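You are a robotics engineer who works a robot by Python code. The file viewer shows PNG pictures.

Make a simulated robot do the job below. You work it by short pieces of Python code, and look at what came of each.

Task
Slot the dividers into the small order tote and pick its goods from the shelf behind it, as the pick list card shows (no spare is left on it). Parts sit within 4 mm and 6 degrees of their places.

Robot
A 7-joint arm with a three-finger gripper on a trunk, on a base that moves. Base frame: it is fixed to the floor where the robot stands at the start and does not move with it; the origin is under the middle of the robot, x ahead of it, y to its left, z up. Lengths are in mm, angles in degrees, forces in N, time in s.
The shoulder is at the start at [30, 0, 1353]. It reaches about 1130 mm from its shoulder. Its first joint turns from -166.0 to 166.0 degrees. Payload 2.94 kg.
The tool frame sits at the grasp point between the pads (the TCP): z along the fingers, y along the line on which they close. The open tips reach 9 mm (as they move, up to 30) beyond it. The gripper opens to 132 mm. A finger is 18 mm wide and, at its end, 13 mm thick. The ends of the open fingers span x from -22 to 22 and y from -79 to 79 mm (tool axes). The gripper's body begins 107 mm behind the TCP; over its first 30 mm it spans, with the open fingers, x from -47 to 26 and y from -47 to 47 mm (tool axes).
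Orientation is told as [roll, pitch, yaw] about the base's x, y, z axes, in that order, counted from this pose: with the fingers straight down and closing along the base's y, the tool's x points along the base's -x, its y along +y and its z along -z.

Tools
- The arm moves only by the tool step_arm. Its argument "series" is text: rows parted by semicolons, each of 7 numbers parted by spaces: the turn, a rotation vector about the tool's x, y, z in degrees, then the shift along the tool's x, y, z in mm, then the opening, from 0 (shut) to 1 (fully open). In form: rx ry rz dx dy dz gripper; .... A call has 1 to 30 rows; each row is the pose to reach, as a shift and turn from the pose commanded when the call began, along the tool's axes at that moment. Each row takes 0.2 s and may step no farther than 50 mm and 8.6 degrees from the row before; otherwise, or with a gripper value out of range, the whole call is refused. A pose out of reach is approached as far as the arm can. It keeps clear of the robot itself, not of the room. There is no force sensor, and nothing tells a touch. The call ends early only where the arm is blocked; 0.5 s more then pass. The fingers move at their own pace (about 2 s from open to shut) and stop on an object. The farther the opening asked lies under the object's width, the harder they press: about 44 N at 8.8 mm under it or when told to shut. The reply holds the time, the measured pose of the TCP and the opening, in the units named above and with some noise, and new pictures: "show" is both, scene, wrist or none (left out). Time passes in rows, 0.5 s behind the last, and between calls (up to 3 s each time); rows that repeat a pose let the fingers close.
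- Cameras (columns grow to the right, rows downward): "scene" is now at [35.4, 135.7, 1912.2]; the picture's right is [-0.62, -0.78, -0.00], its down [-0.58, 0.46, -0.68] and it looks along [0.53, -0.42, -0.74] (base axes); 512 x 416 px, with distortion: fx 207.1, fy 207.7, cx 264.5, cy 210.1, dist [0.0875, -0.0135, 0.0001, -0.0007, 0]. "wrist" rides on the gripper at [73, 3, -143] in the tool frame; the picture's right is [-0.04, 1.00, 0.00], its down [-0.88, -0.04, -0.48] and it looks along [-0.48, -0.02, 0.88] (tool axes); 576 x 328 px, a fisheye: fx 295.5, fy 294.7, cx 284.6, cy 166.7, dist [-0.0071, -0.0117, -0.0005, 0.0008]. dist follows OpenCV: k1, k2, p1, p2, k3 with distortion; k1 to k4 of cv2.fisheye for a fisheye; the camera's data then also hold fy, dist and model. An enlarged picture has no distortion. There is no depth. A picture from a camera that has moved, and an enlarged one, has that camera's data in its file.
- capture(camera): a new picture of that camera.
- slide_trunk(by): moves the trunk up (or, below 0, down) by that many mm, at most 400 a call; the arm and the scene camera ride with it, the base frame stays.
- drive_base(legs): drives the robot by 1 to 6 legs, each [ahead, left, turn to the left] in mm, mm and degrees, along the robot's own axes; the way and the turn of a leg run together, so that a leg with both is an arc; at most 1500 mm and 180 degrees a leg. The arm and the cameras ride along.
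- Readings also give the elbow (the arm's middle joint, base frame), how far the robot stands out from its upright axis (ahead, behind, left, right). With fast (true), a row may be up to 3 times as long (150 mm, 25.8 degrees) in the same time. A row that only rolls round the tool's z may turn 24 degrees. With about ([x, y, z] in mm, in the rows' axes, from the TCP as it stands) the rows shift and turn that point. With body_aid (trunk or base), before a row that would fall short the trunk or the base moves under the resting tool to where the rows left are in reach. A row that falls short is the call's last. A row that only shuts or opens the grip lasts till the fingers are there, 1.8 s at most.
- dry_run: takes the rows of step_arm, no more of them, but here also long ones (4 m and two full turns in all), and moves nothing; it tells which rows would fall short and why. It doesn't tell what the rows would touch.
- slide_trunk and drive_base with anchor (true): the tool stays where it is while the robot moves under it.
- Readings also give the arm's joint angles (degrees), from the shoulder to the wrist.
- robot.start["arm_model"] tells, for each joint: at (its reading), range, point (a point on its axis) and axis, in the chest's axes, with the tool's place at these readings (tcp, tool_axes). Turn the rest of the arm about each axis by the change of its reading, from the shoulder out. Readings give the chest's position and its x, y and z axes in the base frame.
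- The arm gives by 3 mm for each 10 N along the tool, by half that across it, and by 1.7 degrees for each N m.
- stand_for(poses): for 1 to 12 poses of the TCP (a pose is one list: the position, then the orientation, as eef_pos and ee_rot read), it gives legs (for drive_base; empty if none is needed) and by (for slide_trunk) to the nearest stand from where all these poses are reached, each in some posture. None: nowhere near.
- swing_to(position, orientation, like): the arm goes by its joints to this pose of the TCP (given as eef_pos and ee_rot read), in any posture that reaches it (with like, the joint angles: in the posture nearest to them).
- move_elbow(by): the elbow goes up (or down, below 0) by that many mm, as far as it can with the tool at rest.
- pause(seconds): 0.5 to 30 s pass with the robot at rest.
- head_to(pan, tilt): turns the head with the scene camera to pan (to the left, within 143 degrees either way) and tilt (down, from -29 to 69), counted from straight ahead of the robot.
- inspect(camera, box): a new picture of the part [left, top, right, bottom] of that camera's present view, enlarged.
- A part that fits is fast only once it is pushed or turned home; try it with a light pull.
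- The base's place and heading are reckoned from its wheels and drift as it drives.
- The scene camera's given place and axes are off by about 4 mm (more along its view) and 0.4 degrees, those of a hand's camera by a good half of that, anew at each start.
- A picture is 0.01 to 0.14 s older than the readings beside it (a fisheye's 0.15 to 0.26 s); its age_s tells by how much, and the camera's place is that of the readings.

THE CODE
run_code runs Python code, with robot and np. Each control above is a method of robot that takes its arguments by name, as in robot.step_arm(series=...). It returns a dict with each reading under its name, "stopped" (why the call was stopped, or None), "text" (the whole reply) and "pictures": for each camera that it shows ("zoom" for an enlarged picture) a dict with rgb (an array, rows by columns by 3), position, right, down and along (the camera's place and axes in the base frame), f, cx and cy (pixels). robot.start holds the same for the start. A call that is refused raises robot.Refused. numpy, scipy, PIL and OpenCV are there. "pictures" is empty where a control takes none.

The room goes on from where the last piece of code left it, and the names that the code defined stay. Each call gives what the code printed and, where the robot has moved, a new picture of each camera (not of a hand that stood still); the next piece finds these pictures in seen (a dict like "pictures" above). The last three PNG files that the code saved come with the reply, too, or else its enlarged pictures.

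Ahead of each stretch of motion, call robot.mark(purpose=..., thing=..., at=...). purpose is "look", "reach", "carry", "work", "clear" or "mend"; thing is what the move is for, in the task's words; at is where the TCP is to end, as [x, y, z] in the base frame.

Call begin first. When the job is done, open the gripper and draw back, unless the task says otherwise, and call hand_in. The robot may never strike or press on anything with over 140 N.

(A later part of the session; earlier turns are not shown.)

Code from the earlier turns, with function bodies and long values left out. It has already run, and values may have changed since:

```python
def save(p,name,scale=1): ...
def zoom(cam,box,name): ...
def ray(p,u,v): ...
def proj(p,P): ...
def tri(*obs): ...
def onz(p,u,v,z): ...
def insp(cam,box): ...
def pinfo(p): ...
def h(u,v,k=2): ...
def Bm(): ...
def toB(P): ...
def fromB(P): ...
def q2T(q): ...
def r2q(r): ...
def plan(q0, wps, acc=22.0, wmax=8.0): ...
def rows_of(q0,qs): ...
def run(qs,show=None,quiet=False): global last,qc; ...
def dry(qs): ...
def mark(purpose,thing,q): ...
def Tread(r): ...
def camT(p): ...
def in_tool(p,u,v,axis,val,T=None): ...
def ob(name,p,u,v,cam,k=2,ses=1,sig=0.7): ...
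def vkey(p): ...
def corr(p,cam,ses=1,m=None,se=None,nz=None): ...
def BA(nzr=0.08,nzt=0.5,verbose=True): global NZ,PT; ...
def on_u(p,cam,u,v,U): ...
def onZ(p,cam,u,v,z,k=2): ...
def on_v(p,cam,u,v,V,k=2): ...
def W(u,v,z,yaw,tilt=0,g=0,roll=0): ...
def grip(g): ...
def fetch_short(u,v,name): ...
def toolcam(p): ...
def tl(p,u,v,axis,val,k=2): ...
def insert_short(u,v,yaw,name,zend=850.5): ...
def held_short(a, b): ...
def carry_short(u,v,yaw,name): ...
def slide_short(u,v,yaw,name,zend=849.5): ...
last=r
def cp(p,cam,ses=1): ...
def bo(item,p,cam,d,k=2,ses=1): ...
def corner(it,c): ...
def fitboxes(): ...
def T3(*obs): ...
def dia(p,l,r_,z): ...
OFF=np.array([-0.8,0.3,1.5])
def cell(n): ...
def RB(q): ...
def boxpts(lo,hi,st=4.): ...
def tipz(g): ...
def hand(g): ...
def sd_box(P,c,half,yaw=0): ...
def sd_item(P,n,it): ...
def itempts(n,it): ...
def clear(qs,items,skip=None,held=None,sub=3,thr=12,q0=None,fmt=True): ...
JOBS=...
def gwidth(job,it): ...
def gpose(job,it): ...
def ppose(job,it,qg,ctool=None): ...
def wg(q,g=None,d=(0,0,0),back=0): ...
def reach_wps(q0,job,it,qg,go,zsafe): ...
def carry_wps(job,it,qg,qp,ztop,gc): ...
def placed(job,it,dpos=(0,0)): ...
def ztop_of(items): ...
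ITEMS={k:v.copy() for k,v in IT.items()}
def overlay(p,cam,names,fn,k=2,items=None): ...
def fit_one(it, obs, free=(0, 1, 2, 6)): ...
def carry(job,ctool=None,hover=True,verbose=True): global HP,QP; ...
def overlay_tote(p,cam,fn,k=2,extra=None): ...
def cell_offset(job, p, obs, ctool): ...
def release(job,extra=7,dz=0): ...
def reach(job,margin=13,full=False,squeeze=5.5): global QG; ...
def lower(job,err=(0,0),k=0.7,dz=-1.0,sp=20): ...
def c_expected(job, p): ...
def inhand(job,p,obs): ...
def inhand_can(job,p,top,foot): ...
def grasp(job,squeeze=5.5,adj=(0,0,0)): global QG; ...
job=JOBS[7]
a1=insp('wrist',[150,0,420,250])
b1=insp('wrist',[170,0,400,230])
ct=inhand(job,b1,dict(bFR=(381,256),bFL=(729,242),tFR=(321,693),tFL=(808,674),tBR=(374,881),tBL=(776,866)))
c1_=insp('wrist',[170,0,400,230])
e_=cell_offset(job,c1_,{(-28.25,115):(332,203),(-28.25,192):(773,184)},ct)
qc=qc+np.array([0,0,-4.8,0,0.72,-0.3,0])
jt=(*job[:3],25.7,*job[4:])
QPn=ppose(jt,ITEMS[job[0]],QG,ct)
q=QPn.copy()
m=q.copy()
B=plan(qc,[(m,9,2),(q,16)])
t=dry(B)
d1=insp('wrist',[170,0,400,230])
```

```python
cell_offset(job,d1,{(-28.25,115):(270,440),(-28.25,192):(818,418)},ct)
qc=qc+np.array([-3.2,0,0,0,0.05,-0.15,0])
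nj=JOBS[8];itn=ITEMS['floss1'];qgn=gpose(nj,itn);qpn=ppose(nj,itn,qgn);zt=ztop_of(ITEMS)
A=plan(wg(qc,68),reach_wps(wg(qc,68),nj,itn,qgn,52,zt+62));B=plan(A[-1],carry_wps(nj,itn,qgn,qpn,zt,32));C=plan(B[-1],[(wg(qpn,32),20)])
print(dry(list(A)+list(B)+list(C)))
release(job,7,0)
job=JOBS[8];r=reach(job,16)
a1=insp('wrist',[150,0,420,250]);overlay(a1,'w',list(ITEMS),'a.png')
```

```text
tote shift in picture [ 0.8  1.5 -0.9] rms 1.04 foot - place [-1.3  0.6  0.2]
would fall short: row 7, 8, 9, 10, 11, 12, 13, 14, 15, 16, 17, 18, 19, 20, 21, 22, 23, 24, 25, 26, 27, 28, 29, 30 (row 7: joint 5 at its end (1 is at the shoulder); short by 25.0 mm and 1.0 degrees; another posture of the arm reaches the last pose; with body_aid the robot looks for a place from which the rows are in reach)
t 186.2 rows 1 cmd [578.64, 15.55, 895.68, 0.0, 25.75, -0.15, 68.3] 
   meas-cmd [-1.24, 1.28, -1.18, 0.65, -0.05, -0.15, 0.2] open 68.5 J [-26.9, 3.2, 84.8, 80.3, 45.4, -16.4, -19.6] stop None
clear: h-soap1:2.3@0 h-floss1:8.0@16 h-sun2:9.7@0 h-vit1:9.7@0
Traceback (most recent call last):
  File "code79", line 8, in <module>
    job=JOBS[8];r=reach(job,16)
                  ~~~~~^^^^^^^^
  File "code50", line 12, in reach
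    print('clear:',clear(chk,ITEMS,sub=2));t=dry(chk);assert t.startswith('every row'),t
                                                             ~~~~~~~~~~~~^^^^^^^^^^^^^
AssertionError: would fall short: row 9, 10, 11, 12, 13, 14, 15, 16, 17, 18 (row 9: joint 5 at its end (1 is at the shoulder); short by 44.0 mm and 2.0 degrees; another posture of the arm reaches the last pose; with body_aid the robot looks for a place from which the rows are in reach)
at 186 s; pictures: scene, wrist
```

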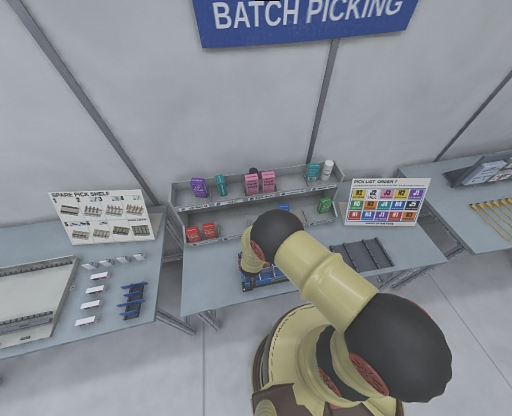

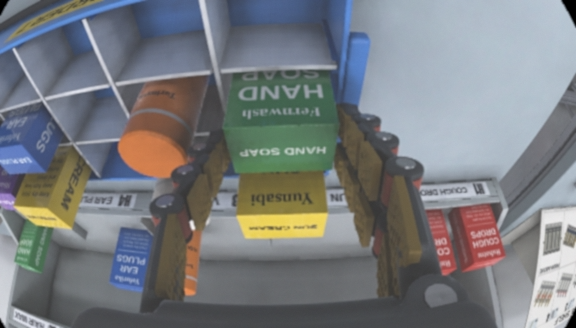

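```python
job=JOBS[8];it=ITEMS['floss1'];QG=gpose(job,it);go=gwidth(job,it)+16;zt=ztop_of(ITEMS);qpn=ppose(job,it,QG)
def reach_var(yup,tup,ymid,tmid):
    wps=reach_wps(qc,job,it,QG,go,zt+62)
    up=wps[1][0].copy();mid=wps[2][0].copy()
    k=wg(up,d=(45,15,55));k[3]=yup;k[4]=tup;k[6]=0.6*qc[6]+0.4*go
    mid[3]=ymid;mid[4]=tmid
    return [wps[0],(up,40,20),(k,46,30),(mid,46,70)]+wps[3:]
for var in [(25,25,20,15),(25,25,8,15),(15,22,20,15),(20,20,15,15),(28,25,25,15),(10,12,8,15),(0,8,8,15),(12,25,20,15)]:
    wps=reach_var(*var);A=plan(qc,wps);t=dry(A)
    B=plan(A[-1],carry_wps(job,it,QG,qpn,zt,32));C=plan(B[-1],[(wg(qpn,32),20)])
    print(var,len(A),t[:110],'| whole:',dry(list(A)+list(B)+list(C))[:150])
```

```text
(25, 25, 20, 15) 18 every row is in reach | whole: every row is in reach
(25, 25, 8, 15) 18 every row is in reach | whole: every row is in reach
(15, 22, 20, 15) 17 would fall short: row 8, 9, 10, 11, 12, 13, 14, 15, 16, 17 (row 8: joint 5 at its end (1 is at the shoulder);  | whole: would fall short: row 6, 7, 8, 9, 10, 11, 12, 13, 14, 15, 16, 17, 18, 19, 20, 21, 22, 23, 24, 25, 26, 27, 28, 29, 30 (row 6: joint 5 at its end (1 is 
(20, 20, 15, 15) 17 would fall short: row 7, 8, 9, 10, 11, 12, 13, 14, 15, 16, 17 (row 7: joint 5 at its end (1 is at the shoulder | whole: would fall short: row 6, 7, 8, 9, 10, 11, 12, 13, 14, 15, 16, 17, 18, 19, 20, 21, 22, 23, 24, 25, 26, 27, 28, 29, 30 (row 6: joint 5 at its end (1 is 
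(28, 25, 25, 15) 18 every row is in reach | whole: every row is in reach
(10, 12, 8, 15) 17 would fall short: row 7, 8, 9, 10, 11, 12, 13, 14, 15, 16, 17 (row 7: joint 5 at its end (1 is at the shoulder | whole: would fall short: row 6, 7, 8, 9, 10, 11, 12, 13, 14, 15, 16, 17, 18, 19, 20, 21, 22, 23, 24, 25, 26, 27, 28, 29, 30 (row 6: joint 5 at its end (1 is 
(0, 8, 8, 15) 17 would fall short: row 6, 7, 8, 9, 10, 11, 12, 13, 14, 15, 16, 17 (row 6: joint 5 at its end (1 is at the shoul | whole: would fall short: row 5, 6, 7, 8, 9, 10, 11, 12, 13, 14, 15, 16, 17, 18, 19, 20, 21, 22, 23, 24, 25, 26, 27, 28, 29, 30 (row 5: joint 5 at its end (1 
(12, 25, 20, 15) 17 would fall short: row 8, 9, 10, 11, 12, 13, 14, 15, 16, 17 (row 8: joint 5 at its end (1 is at the shoulder);  | whole: would fall short: row 6, 7, 8, 9, 10, 11, 12, 13, 14, 15, 16, 17, 18, 19, 20, 21, 22, 23, 24, 25, 26, 27, 28, 29, 30 (row 6: joint 5 at its end (1 is
at 186 s; pictures: scene, wrist
```

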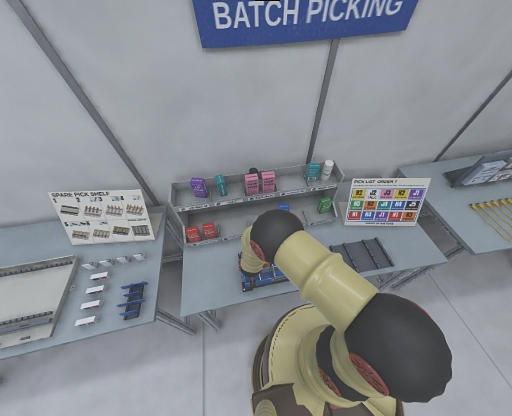

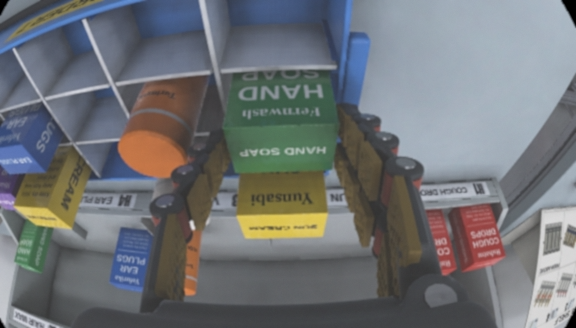

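```python
wps=reach_var(26,25,20,15);A=plan(qc,wps[:-1]);chk=list(A)+list(plan(A[-1],wps[-1:]))
print('clear:',clear(chk,ITEMS,sub=2));t=dry(chk);assert t.startswith('every row'),t
mark('reach','dental floss',QG);r=run(A)
a1=insp('wrist',[150,0,420,250]);overlay(a1,'w',list(ITEMS),'a.png')
```

```text
clear: h-soap1:2.3@0 h-floss1:8.0@18 h-sun2:9.7@0 h-vit1:9.7@0
t 189.9 rows 16 cmd [930.52, 96.47, 1199.7, 7.9, 15.0, 0.0, 52.75] 
   meas-cmd [-1.01, 2.58, -0.1, 0.55, -0.1, -0.4, -0.15] open 52.6 J [-17.9, 44.2, 10.2, 60.7, -3.8, 49.8, 12.1] stop None
at 190 s; pictures: scene, wrist, a.png
```

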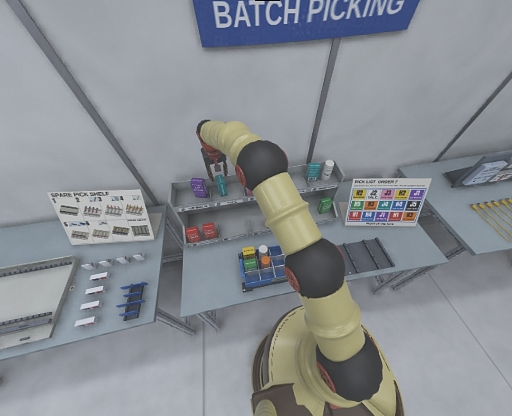

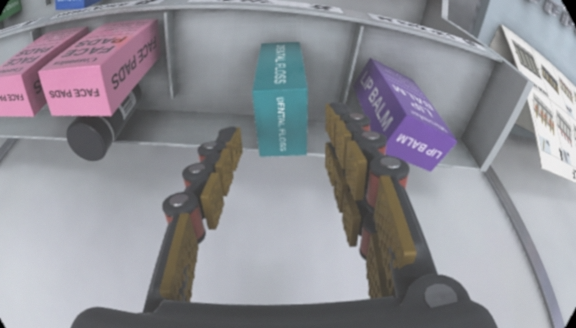

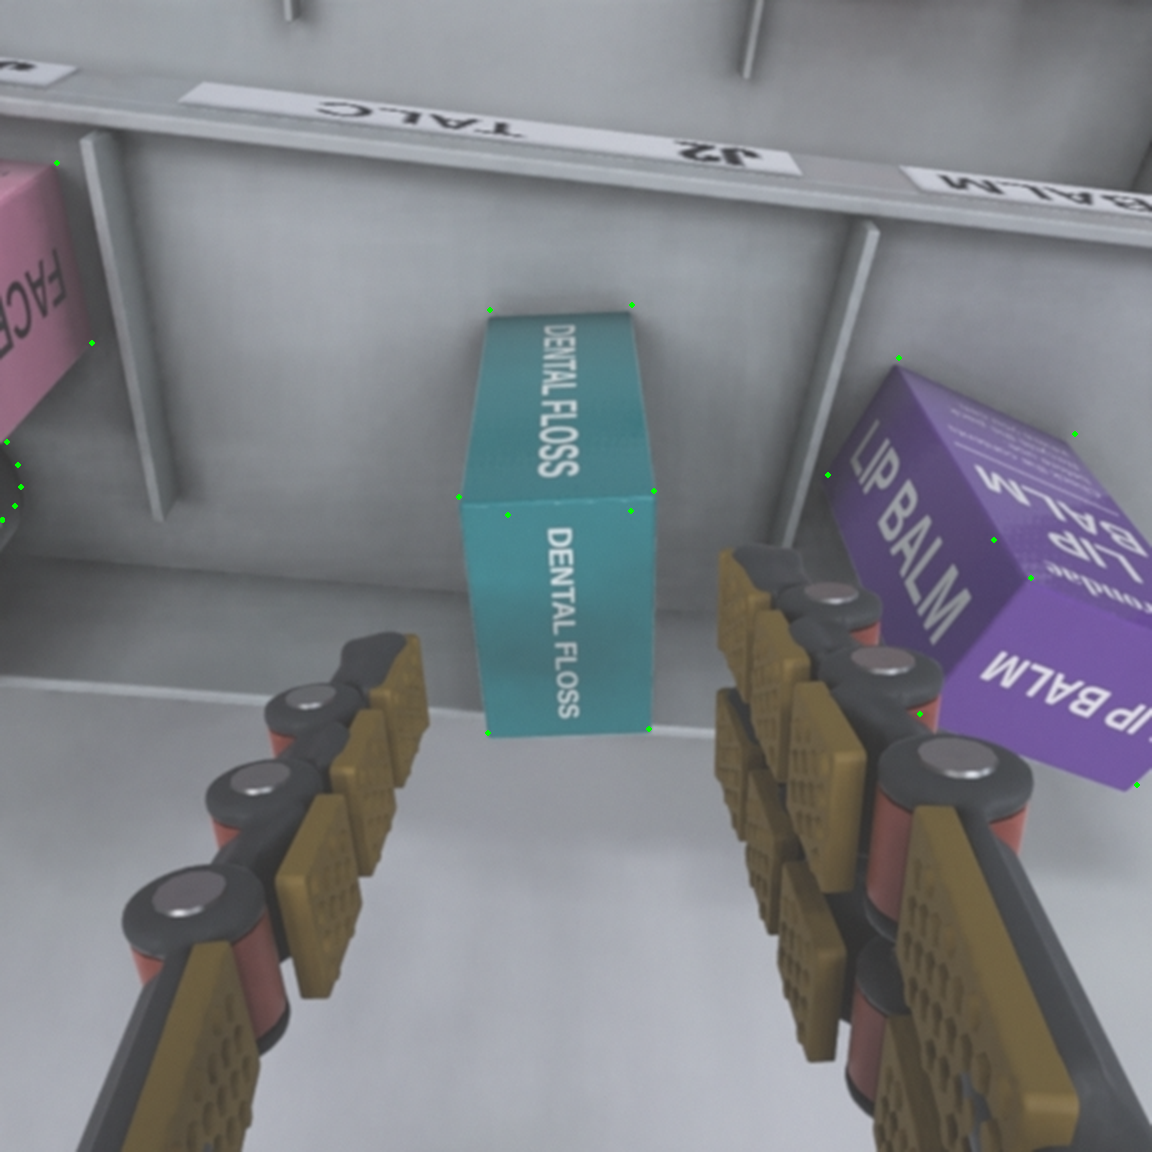

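```python
qc=qc+np.array([0,2.0,-1.3,0.45,0,-0.25,0])
ITEMS['floss1'][0]+=1.2;ITEMS['lip2'][0]+=1.2;ITEMS['lip2'][1]-=0.5
r=grasp(job)
b1=insp('wrist',[170,0,400,230]);overlay(b1,'w',['floss1','lip2'],'a.png')
```

```text
t 192.7 rows 5 cmd [944.03, 98.17, 1149.33, 7.9, 15.0, 0.0, 31.25] 
   meas-cmd [-0.59, 2.21, 1.87, -0.05, 0.0, 0.0, 5.75] open 37.0 J [-17.5, 48.7, 10.9, 58.1, -3.5, 47.1, 12.2] stop None
at 193 s; pictures: scene, wrist, a.png
```

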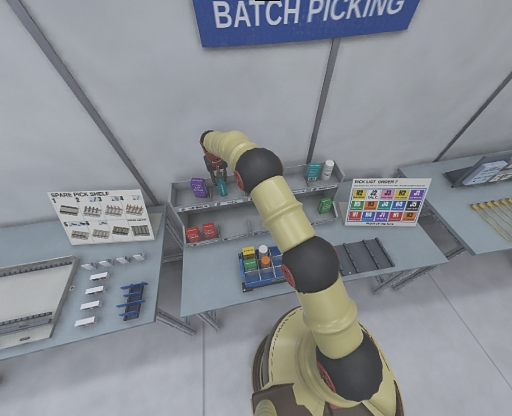

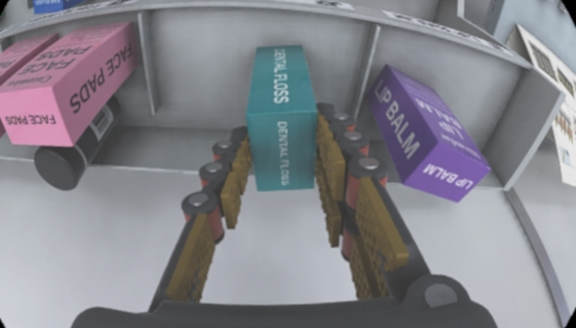

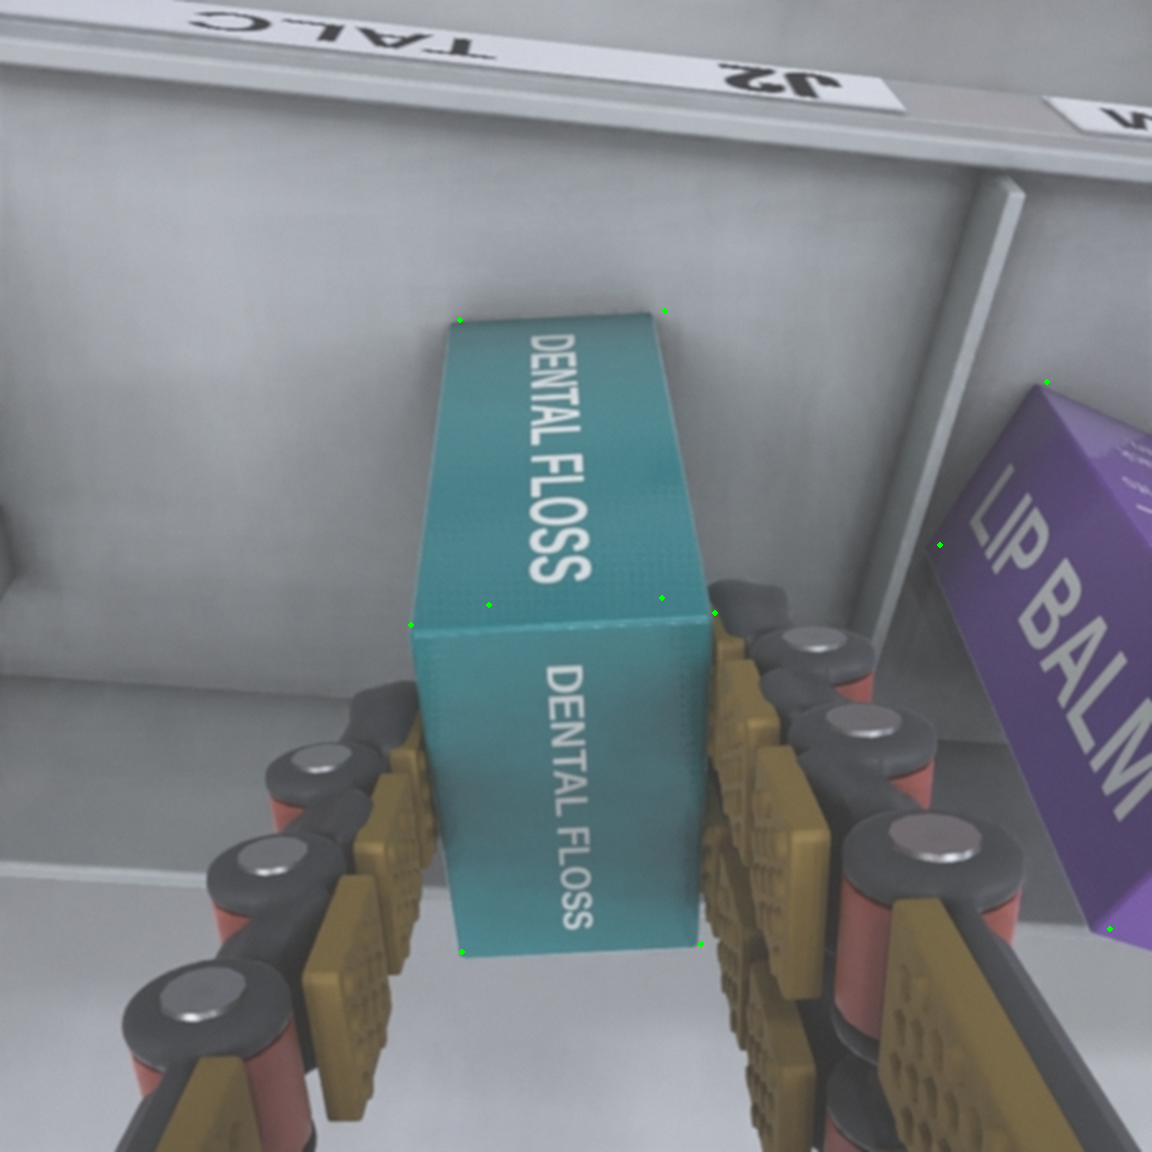

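```python
qc=qc+np.array([0,0.8,0,0,0,0,0])
ct=inhand(job,b1,dict(bFR=(451,323),bFL=(653,313),tFR=(412,633),tFL=(710,617),tBR=(463,957),tBL=(699,946)))
r=carry(job,ct)
c1_=insp('wrist',[170,0,400,230]);overlay_tote(c1_,'w','a.png')
c2_=insp('scene',[235,218,322,288]);overlay_tote(c2_,'s','b.png')
```

```text
foot shift (bench axes) [-0.7 -1.8 -0.6] rot [-0.8  0.4  0.2] scale 0.998 rms 0.59
clear: 
every row is in reach
t 197.4 rows 18 cmd [580.7, -144.22, 965.01, 90.0, 15.0, 0.0, 31.25] 
   meas-cmd [-0.16, 1.25, -0.21, -0.25, -0.1, 0.1, 5.75] open 37.0 J [8.3, 15.8, 51.9, 95.6, 39.7, 23.6, -135.0] stop None
at 197 s; pictures: scene, wrist, a.png, b.png
```

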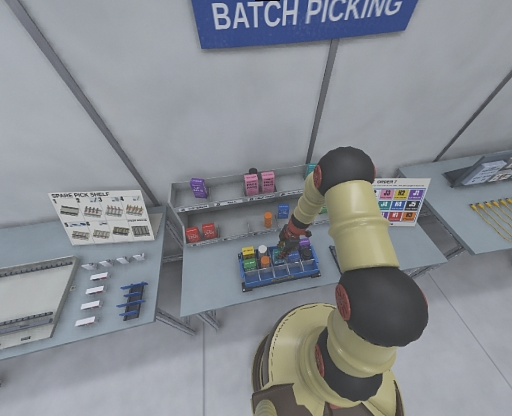

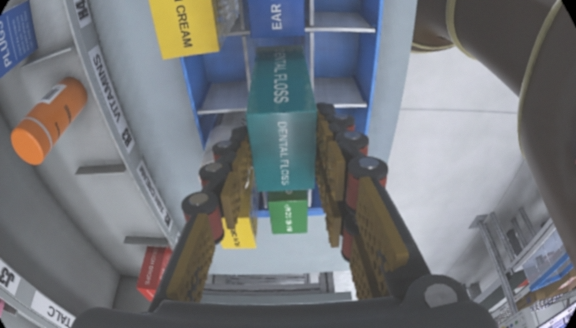

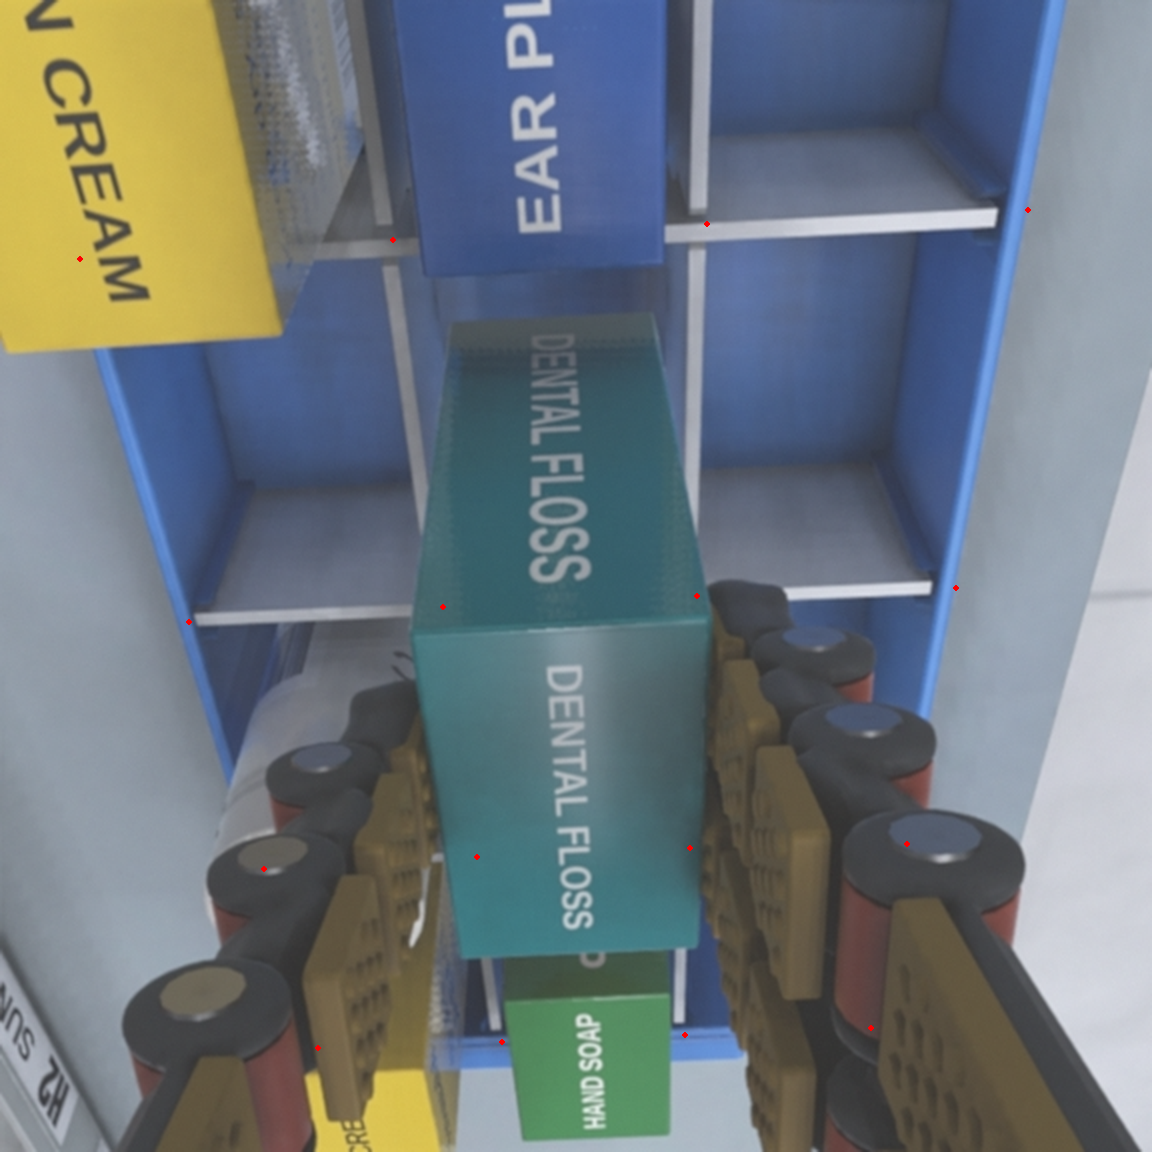

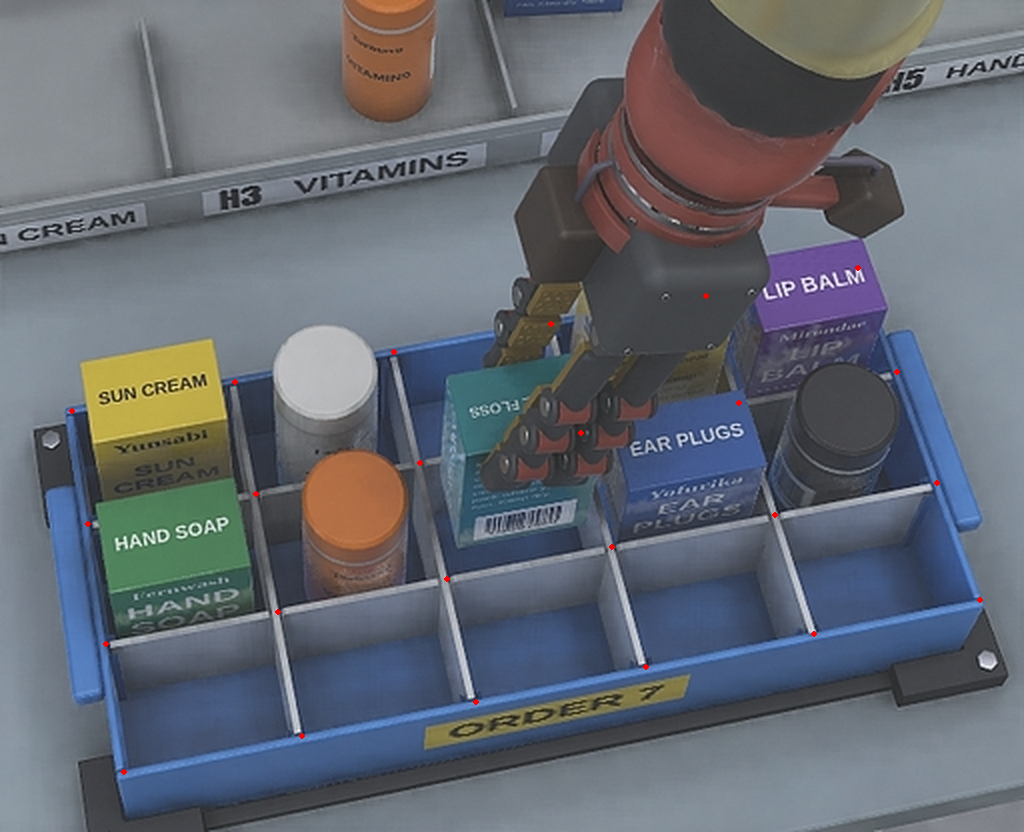

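```python
print(JOBS); print(ITEMS); print(job,ct,QP,qc)
e_=cell_offset(job,c1_,{(28.25,-38.3):(388,249), (-28.25,-38.3):(698,232), (-85,-38.3):(1016,214), (-85,38.3):(945,587), (85,38.3):(186,620)},ct)
print(e_)
```

```text
[('lip1', 'B5', 0, 28, 22, 0, (0, -1.5)), ('sun1', 'B4', 0, 25, 19, 0, (0, 0.5)), ('talc1', 'B2', 0, 11, 24, 0, (0, -1)), ('sun2', 'B1', 0, 25, 20, 0, (0, 0.5)), ('wax2', 'M5', 0, 15, 22, 0, (0, -1)), ('ear2', 'M4', 0, 20, 18, 0, (0, 0.3)), ('vit1', 'M2', 0, 27, 23, 0, (0, -1)), ('soap1', 'M1', 0, 25, 19, 0, (0, 1)), ('floss1', 'M3', 0, 15, 22, 90, (0, 0)), ('face2', 'B3', 90, 0, 17, 90, (0.5, 0)), ('vit2', 'F5', 0, 15, 22, 0, (0, -1)), ('cough2', 'F4', 0, 14, 17, 0, (0, 0.5)), ('ear1', 'F2', 0, 28, 19, 0, (0, -2)), ('cough1', 'F1', 0, 12, 14.5, 0, (0, 2)), ('lip2', 'F3', 90, 24, 18, 90, (-1, 0))]
{'cough1': array([821.2, 299.9,   0.9,  60.9,  39.4,  96.1, 816.3]), 'cough2': array([827.9, 211.4,  -0.9,  60.9,  39.4,  96.1, 816.3]), 'ear1': array([ 879.6, -239.4,   -7.9,   62.8,   36.8,   98.9,  816.3]), 'ear2': array([ 581.6, -216.4,    0. ,   62.8,   36.8,   98.9,  786.5]), 'face1': array([ 917.8,  -59. ,   -1. ,   63.5,   42.3,  112.1, 1044.4]), 'face2': array([ 917.3, -147.1,   -2. ,   63.5,   42.3,  110.9, 1044.4]), 'floss1': array([ 948.1,   99.1,    7.9,   36.7,   59.1,   99.2, 1044.4]), 'floss2': array([ 949.1, -407.3,  -11.6,   59.1,   36.7,   99.2, 1044.4]), 'lip1': array([ 639.3, -293.6,    0. ,   58.7,   36.8,  107.8,  786.5]), 'lip2': array([ 947.6,  209.4,  -15.5,   58.4,   36.2,  107.8, 1044.4]), 'soap1': array([581.6,  14.4,   0. ,  60.9,  40.8, 102.9, 786.5]), 'soap2': array([ 868.5, -501.3,    5.4,   60.9,   40.8,  102.9,  816.3]), 'sun1': array([ 639.3, -214.9,    0. ,   59.6,   40.7,  122.4,  786.5]), 'sun2': array([638.2,  13.9,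   0. ,  59.6,  40.7, 122.4, 786.5]), 'talc1': array([638.2, -64.3,   0. ,  46.7,  46.7, 112.8, 786.5]), 'talc2': array([ 940.3, -486.9,    0. ,   47. ,   47. ,  112.8, 1044.4]), 'wax2': array([ 581.6, -294.4,    0. ,   45.6,   45.6,   96. ,  786.5]), 'wax1': array([ 977.3,  -79.4,    0. ,   46. ,   46. ,   96. , 1044.4]), 'vit1': array([581.6, -64.3,   0. ,  46.4,  46.4, 103. , 786.5]), 'vit2': array([ 834. , -134.1,    0. ,   46.4,   46.4,  103. ,  816.3])}
('floss1', 'M3', 0, 15, 22, 90, (0, 0)) [ 23.9  -1.7 104.4] [ 580.7 -144.2  892.    90.    15.     0.     0. ] [ 580.7 -144.2  965.    90.    15.     0.    31.2]
tote shift in picture [ 1.4  1.4 -1.9] rms 1.01 foot - place [-1.3  1.  72.8]
[-1.3  1.  72.8]
at 197 s; pictures: none, as the robot has not moved
```

```python
r=lower(job,e_,k=0.7,dz=-1.0,sp=18)
d1=insp('wrist',[130,0,440,280]);save(d1,'d.png',1)
s1=insp('scene',[232,215,322,288]);save(s1,'s.png',1)
```

```text
clear: p-tv-38:6.6@1 p-tu28:7.5@1 p-tv38:7.9@3 p-tu-28:9.3@3 h-tu-28:11.0@4
t 198.8 rows 5 cmd [581.59, -144.9, 891.01, 90.0, 15.0, 0.0, 31.25] 
   meas-cmd [-2.3, 2.73, 2.69, -0.15, 0.4, -0.2, 5.75] open 37.0 J [8.5, 21.7, 59.8, 85.7, 47.5, 21.0, -143.6] stop None
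at 199 s; pictures: scene, wrist, d.png, s.png
```

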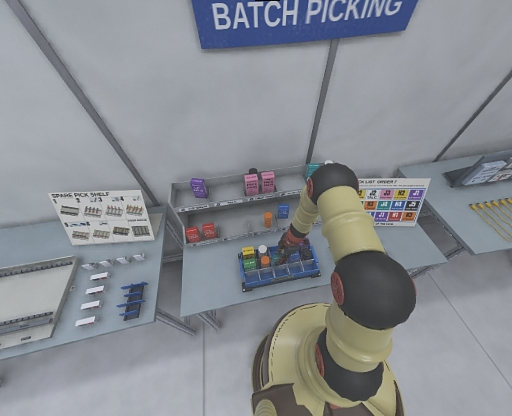

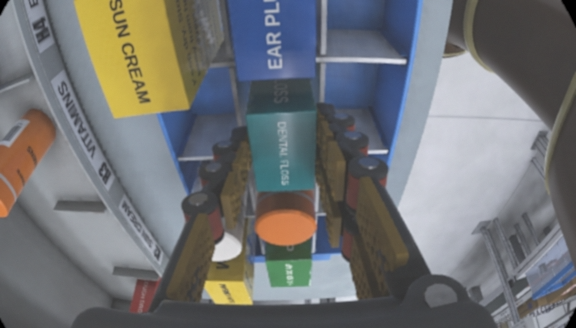

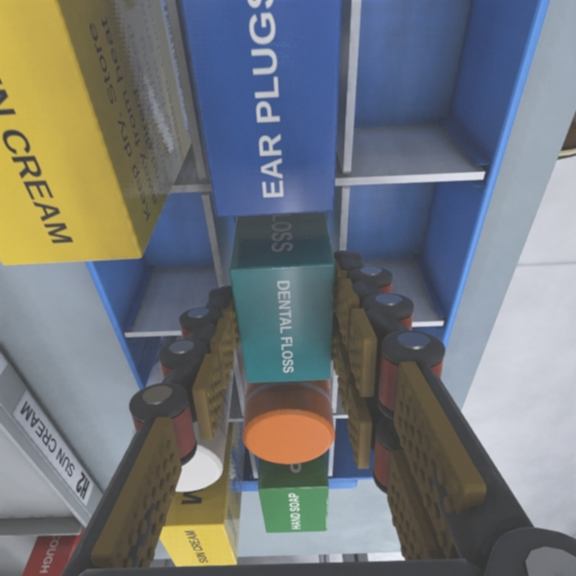

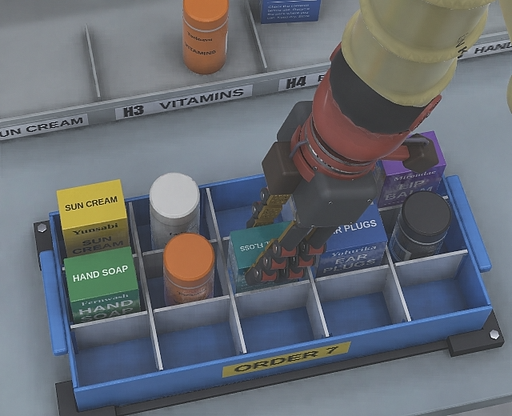

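```python
def preview(i,q0=None,margin=13,items=None):
    jb=JOBS[i];items=dict(ITEMS) if items is None else items;it=items[jb[0]];w=gwidth(jb,it);qg=gpose(jb,it);go=w+margin
    q0=qc if q0 is None else q0
    A=list(plan(q0,reach_wps(q0,jb,it,qg,go,ztop_of(items)+62)))
    print('reach rows',len(A),'clear',clear(A,items,sub=2));print(dry(A))
    qp=ppose(jb,it,qg);wps=carry_wps(jb,it,qg,qp,ztop_of(items),w-5.5);wps.append((wg(qp,w-5.5),18))
    B=list(plan(wg(qg,w-5.5),wps));hp=(itempts(jb[0],it)-qg[:3]-OFF)@RB(qg)
    print('carry rows',len(B),'clear',clear(B,items,jb[0],(hp,w),sub=2));print(dry(A+B))
    it2=dict(items);it2[jb[0]]=placed(jb,it)
    for ex in (4,5.5,7,9): print(' release +',ex,clear([wg(qp,w+ex),wg(qp,w+ex,d=(0,0,40))],it2,sub=8))
    return qg,qp
I2=dict(ITEMS);I2['floss1']=placed(job,ITEMS['floss1'])
print(clear([wg(qc,46),wg(qc,46,d=(0,0,40))],I2,sub=8))
preview(9,wg(qc,46),13,I2)
```

```text
h-floss1:3.8@0 h-tu-28:10.9@0
reach rows 16 clear h-floss1:3.8@0 h-face2:6.5@14
every row is in reach
carry rows 18 clear h-floss1:4.6@17 p-tv38:5.0@14 p-tv-38:5.0@14 p-tu85:5.3@14 p-tu28:6.2@14 p-ub-190:9.0@0 p-ulip:10.9@0
every row is in reach
 release + 4 h-face2:2.0@0 h-floss1:2.6@0
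 release + 5.5 h-floss1:1.8@0 h-face2:2.8@0
 release + 7 h-floss1:1.1@0 h-face2:3.5@0
 release + 9 h-floss1:0.1@0 h-face2:4.5@0
at 199 s; pictures: scene, wrist
```

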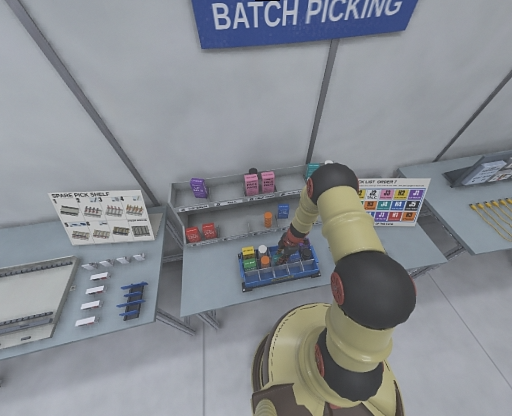

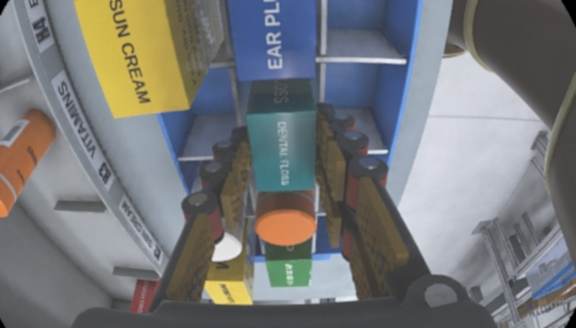

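```python
release(job,9,0)
job=JOBS[9]; r=reach(job,13)
a1=insp('wrist',[150,0,420,250]);overlay(a1,'w',list(ITEMS),'a.png')
s1=insp('scene',[232,215,322,288]);save(s1,'s.png',1)
```

```text
t 199.6 rows 1 cmd [581.59, -144.9, 891.01, 90.0, 15.0, 0.0, 46.0] 
   meas-cmd [-1.98, 2.29, 0.89, -0.25, 0.4, -0.1, 0.2] open 46.2 J [8.5, 22.0, 59.7, 85.6, 47.3, 21.0, -143.4] stop None
clear: h-floss1:3.8@0 h-face2:6.5@16
t 203.4 rows 14 cmd [918.11, -147.37, 1219.29, 88.02, 0.0, 0.0, 55.26] 
   meas-cmd [-1.48, 0.05, -1.39, -0.17, 0.2, 0.0, -0.16] open 55.1 J [0.4, 44.1, 13.7, 52.1, 0.2, 69.8, -87.8] stop None
at 203 s; pictures: scene, wrist, a.png, s.png
```

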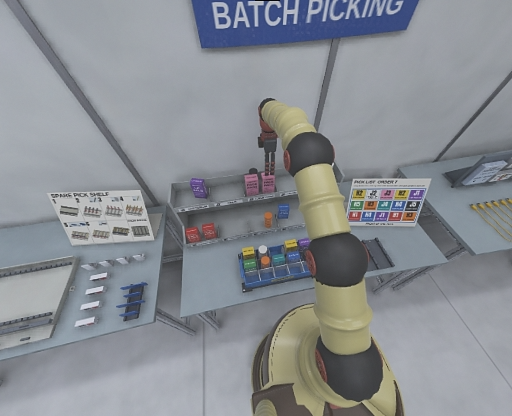

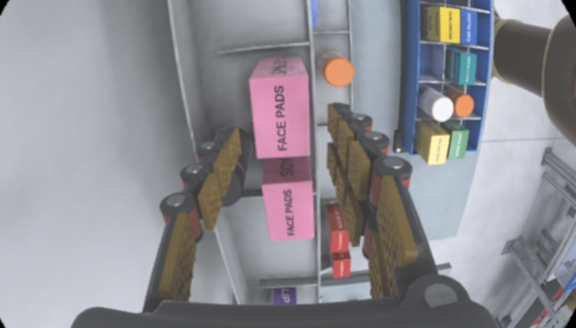

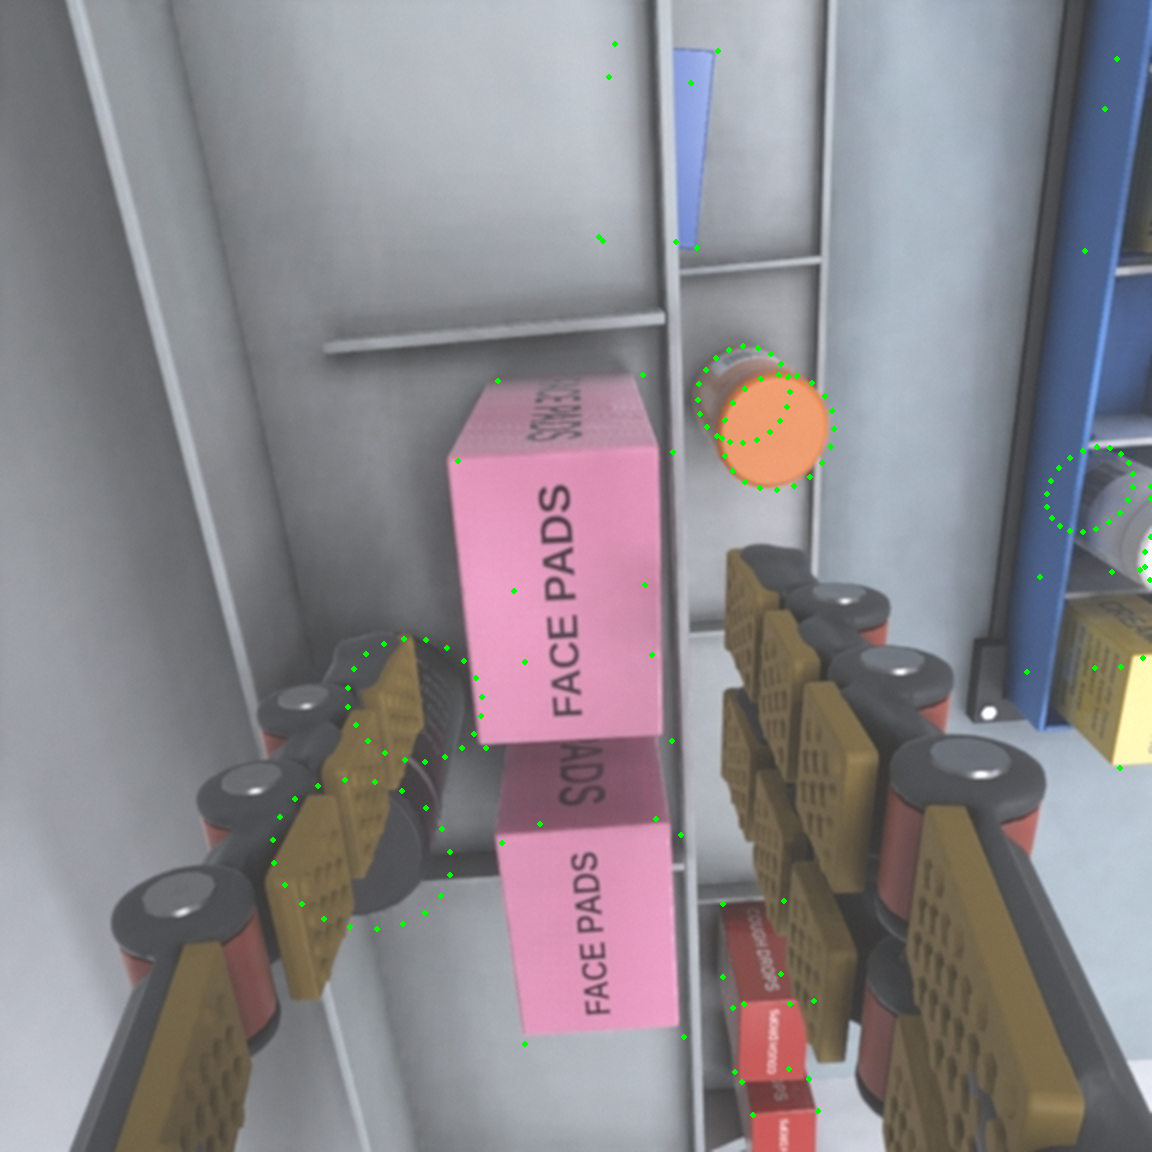

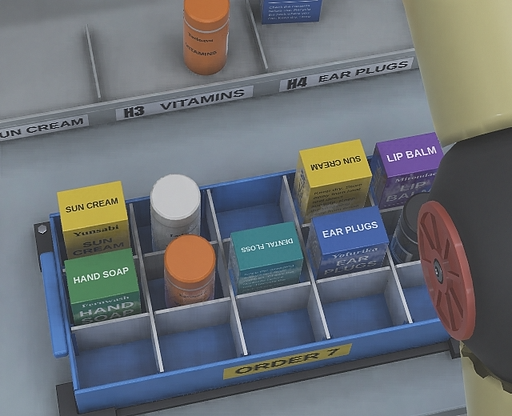

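```python
it=ITEMS['face2']
for px in [(449,459),(657,446),(662,735),(479,744)]:
    try: print(px,onZ(corr(a1,'w'),*h(*px),it[6]+it[5]))
    except Exception as ex: print(ex)
```

```text
onZ() missing 1 required positional argument: 'z'
onZ() missing 1 required positional argument: 'z'
onZ() missing 1 required positional argument: 'z'
onZ() missing 1 required positional argument: 'z'
at 203 s; pictures: none, as the robot has not moved
```

```python
P=np.array([onZ(a1,'w',*px,it[6]+it[5]) for px in [(449,459),(657,446),(662,735),(479,744)]]);print(P,P.mean(0))
print(np.degrees(np.arctan2(-(P[3]-P[0])[0],(P[3]-P[0])[1])),np.degrees(np.arctan2(-(P[2]-P[1])[0],(P[2]-P[1])[1])))
print(last['text'])
```

```text
[[ 939.  -180.1 1155.3]
 [ 898.1 -179.4 1155.3]
 [ 899.5 -116.3 1155.3]
 [ 940.9 -117.2 1155.3]] [ 919.4 -148.2 1155.3]
-1.7124517456180903 -1.2871424348577225
t: 203.4
eef_pos: [847.6, -378.8, 1217.9]
ee_rot: [0.0, -0.2, 72.9]
opening: 55.1
joint angles: [0.4, 44.1, 13.7, 52.1, 0.2, 69.8, -87.8]
elbow: [447.1, -276.5, 1593.5]
joints allow a turn about the tool's z of: [260.0, -80.0]
trunk travel left (down, up): [-410.0, 130.0]
robot x, y, heading: [63.1, -176.2, -14.2]
stands out: [858.0, 291.0, 276.0, 270.0]
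chest position: [73.3, -175.4, 1346.4]
chest axes: [[0.9688, -0.2476, -0.007], [0.2476, 0.9689, -0.0009], [0.007, -0.0009, 1.0]]
head pan, tilt: [-12.1, 53.0]
at 203 s; pictures: none, as the robot has not moved
```

```python
ITEMS['face2'][:3]=[919.0,-147.8,-1.7]
r=grasp(job,5.5,adj=(0.3,0,1.5))
b1=insp('wrist',[170,0,400,230]);overlay(b1,'w',['face2'],'b.png')
```

```text
t 206.7 rows 5 cmd [920.1, -148.1, 1168.79, 88.3, 0.0, 0.0, 36.76] 
   meas-cmd [-3.2, 0.96, 0.11, 0.05, -0.0, 0.0, 4.24] open 41.0 J [0.4, 46.3, 15.3, 52.3, 0.1, 65.9, -88.3] stop None
at 207 s; pictures: scene, wrist, b.png
```

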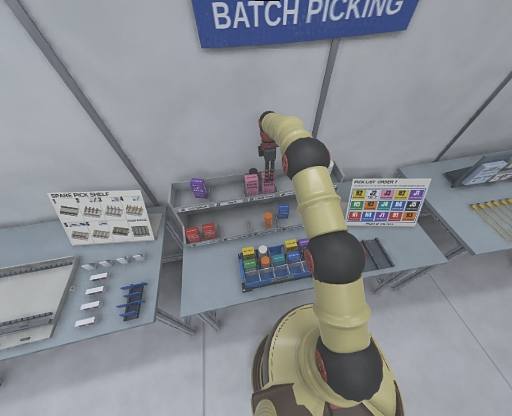

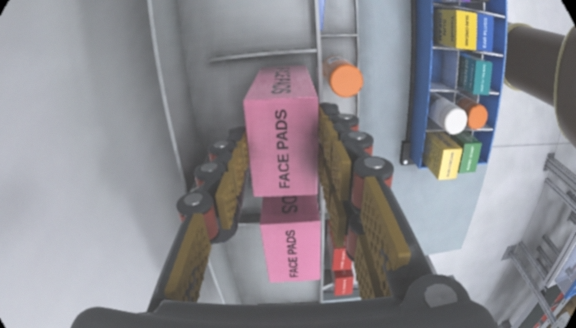

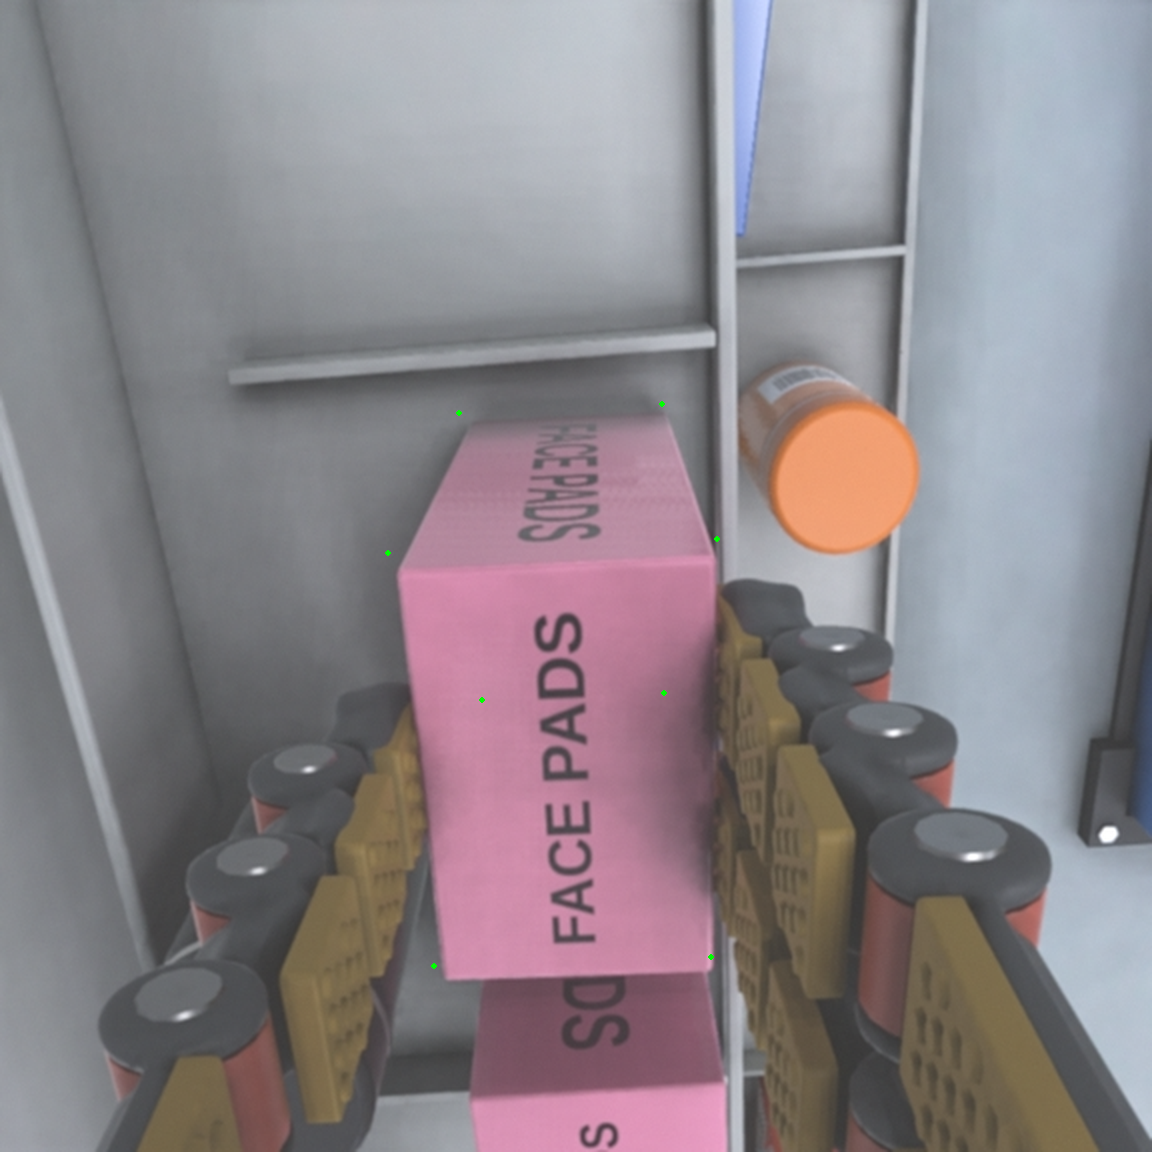

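```python
obs=dict(bBR=(471,422),bFR=(667,415),tBR=(399,569),tFR=(713,555),tBL=(446,979),tFL=(711,970))
ct=inhand(job,b1,obs)
for z in (1153,1155.3):
    P=np.array([onZ(b1,'w',*obs[k],z) for k in ('tBR','tFR','tFL','tBL')]);print(P,P.mean(0))
print([onZ(b1,'w',*obs[k],1044.4) for k in ('bBR','bFR')])
```

```text
foot shift (bench axes) [-0.2  1.2 -0.9] rot [-0.2  0.6  0.3] scale 0.996 rms 1.76
[[ 938.4 -177.3 1153. ]
 [ 897.3 -176.3 1153. ]
 [ 898.6 -111.4 1153. ]
 [ 939.9 -112.5 1153. ]] [ 918.5 -144.4 1153. ]
[[ 938.  -178.  1155.3]
 [ 897.5 -177.  1155.3]
 [ 898.8 -112.9 1155.3]
 [ 939.5 -114.1 1155.3]] [ 918.5 -145.5 1155.3]
[array([ 936.8, -178.2, 1044.4]), array([ 896. , -176.7, 1044.4])]
at 207 s; pictures: none, as the robot has not moved
```

```python
ITEMS['face2'][4]=41.2
r=carry(job,ct)
c1_=insp('wrist',[150,0,420,250]);overlay_tote(c1_,'w','c.png')
s1=insp('scene',[232,200,322,288]);save(s1,'s.png',2)
```

```text
clear: p-ub-190:9.6@0
every row is in reach
t 209.9 rows 14 cmd [639.73, -141.52, 983.26, 90.0, 0.0, 0.0, 36.76] 
   meas-cmd [-2.4, -1.71, 1.14, -0.15, -0.0, 0.1, 4.24] open 41.0 J [-0.5, 20.5, 42.8, 93.9, 0.4, 22.4, -89.2] stop None
at 210 s; pictures: scene, wrist, c.png, s.png
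```

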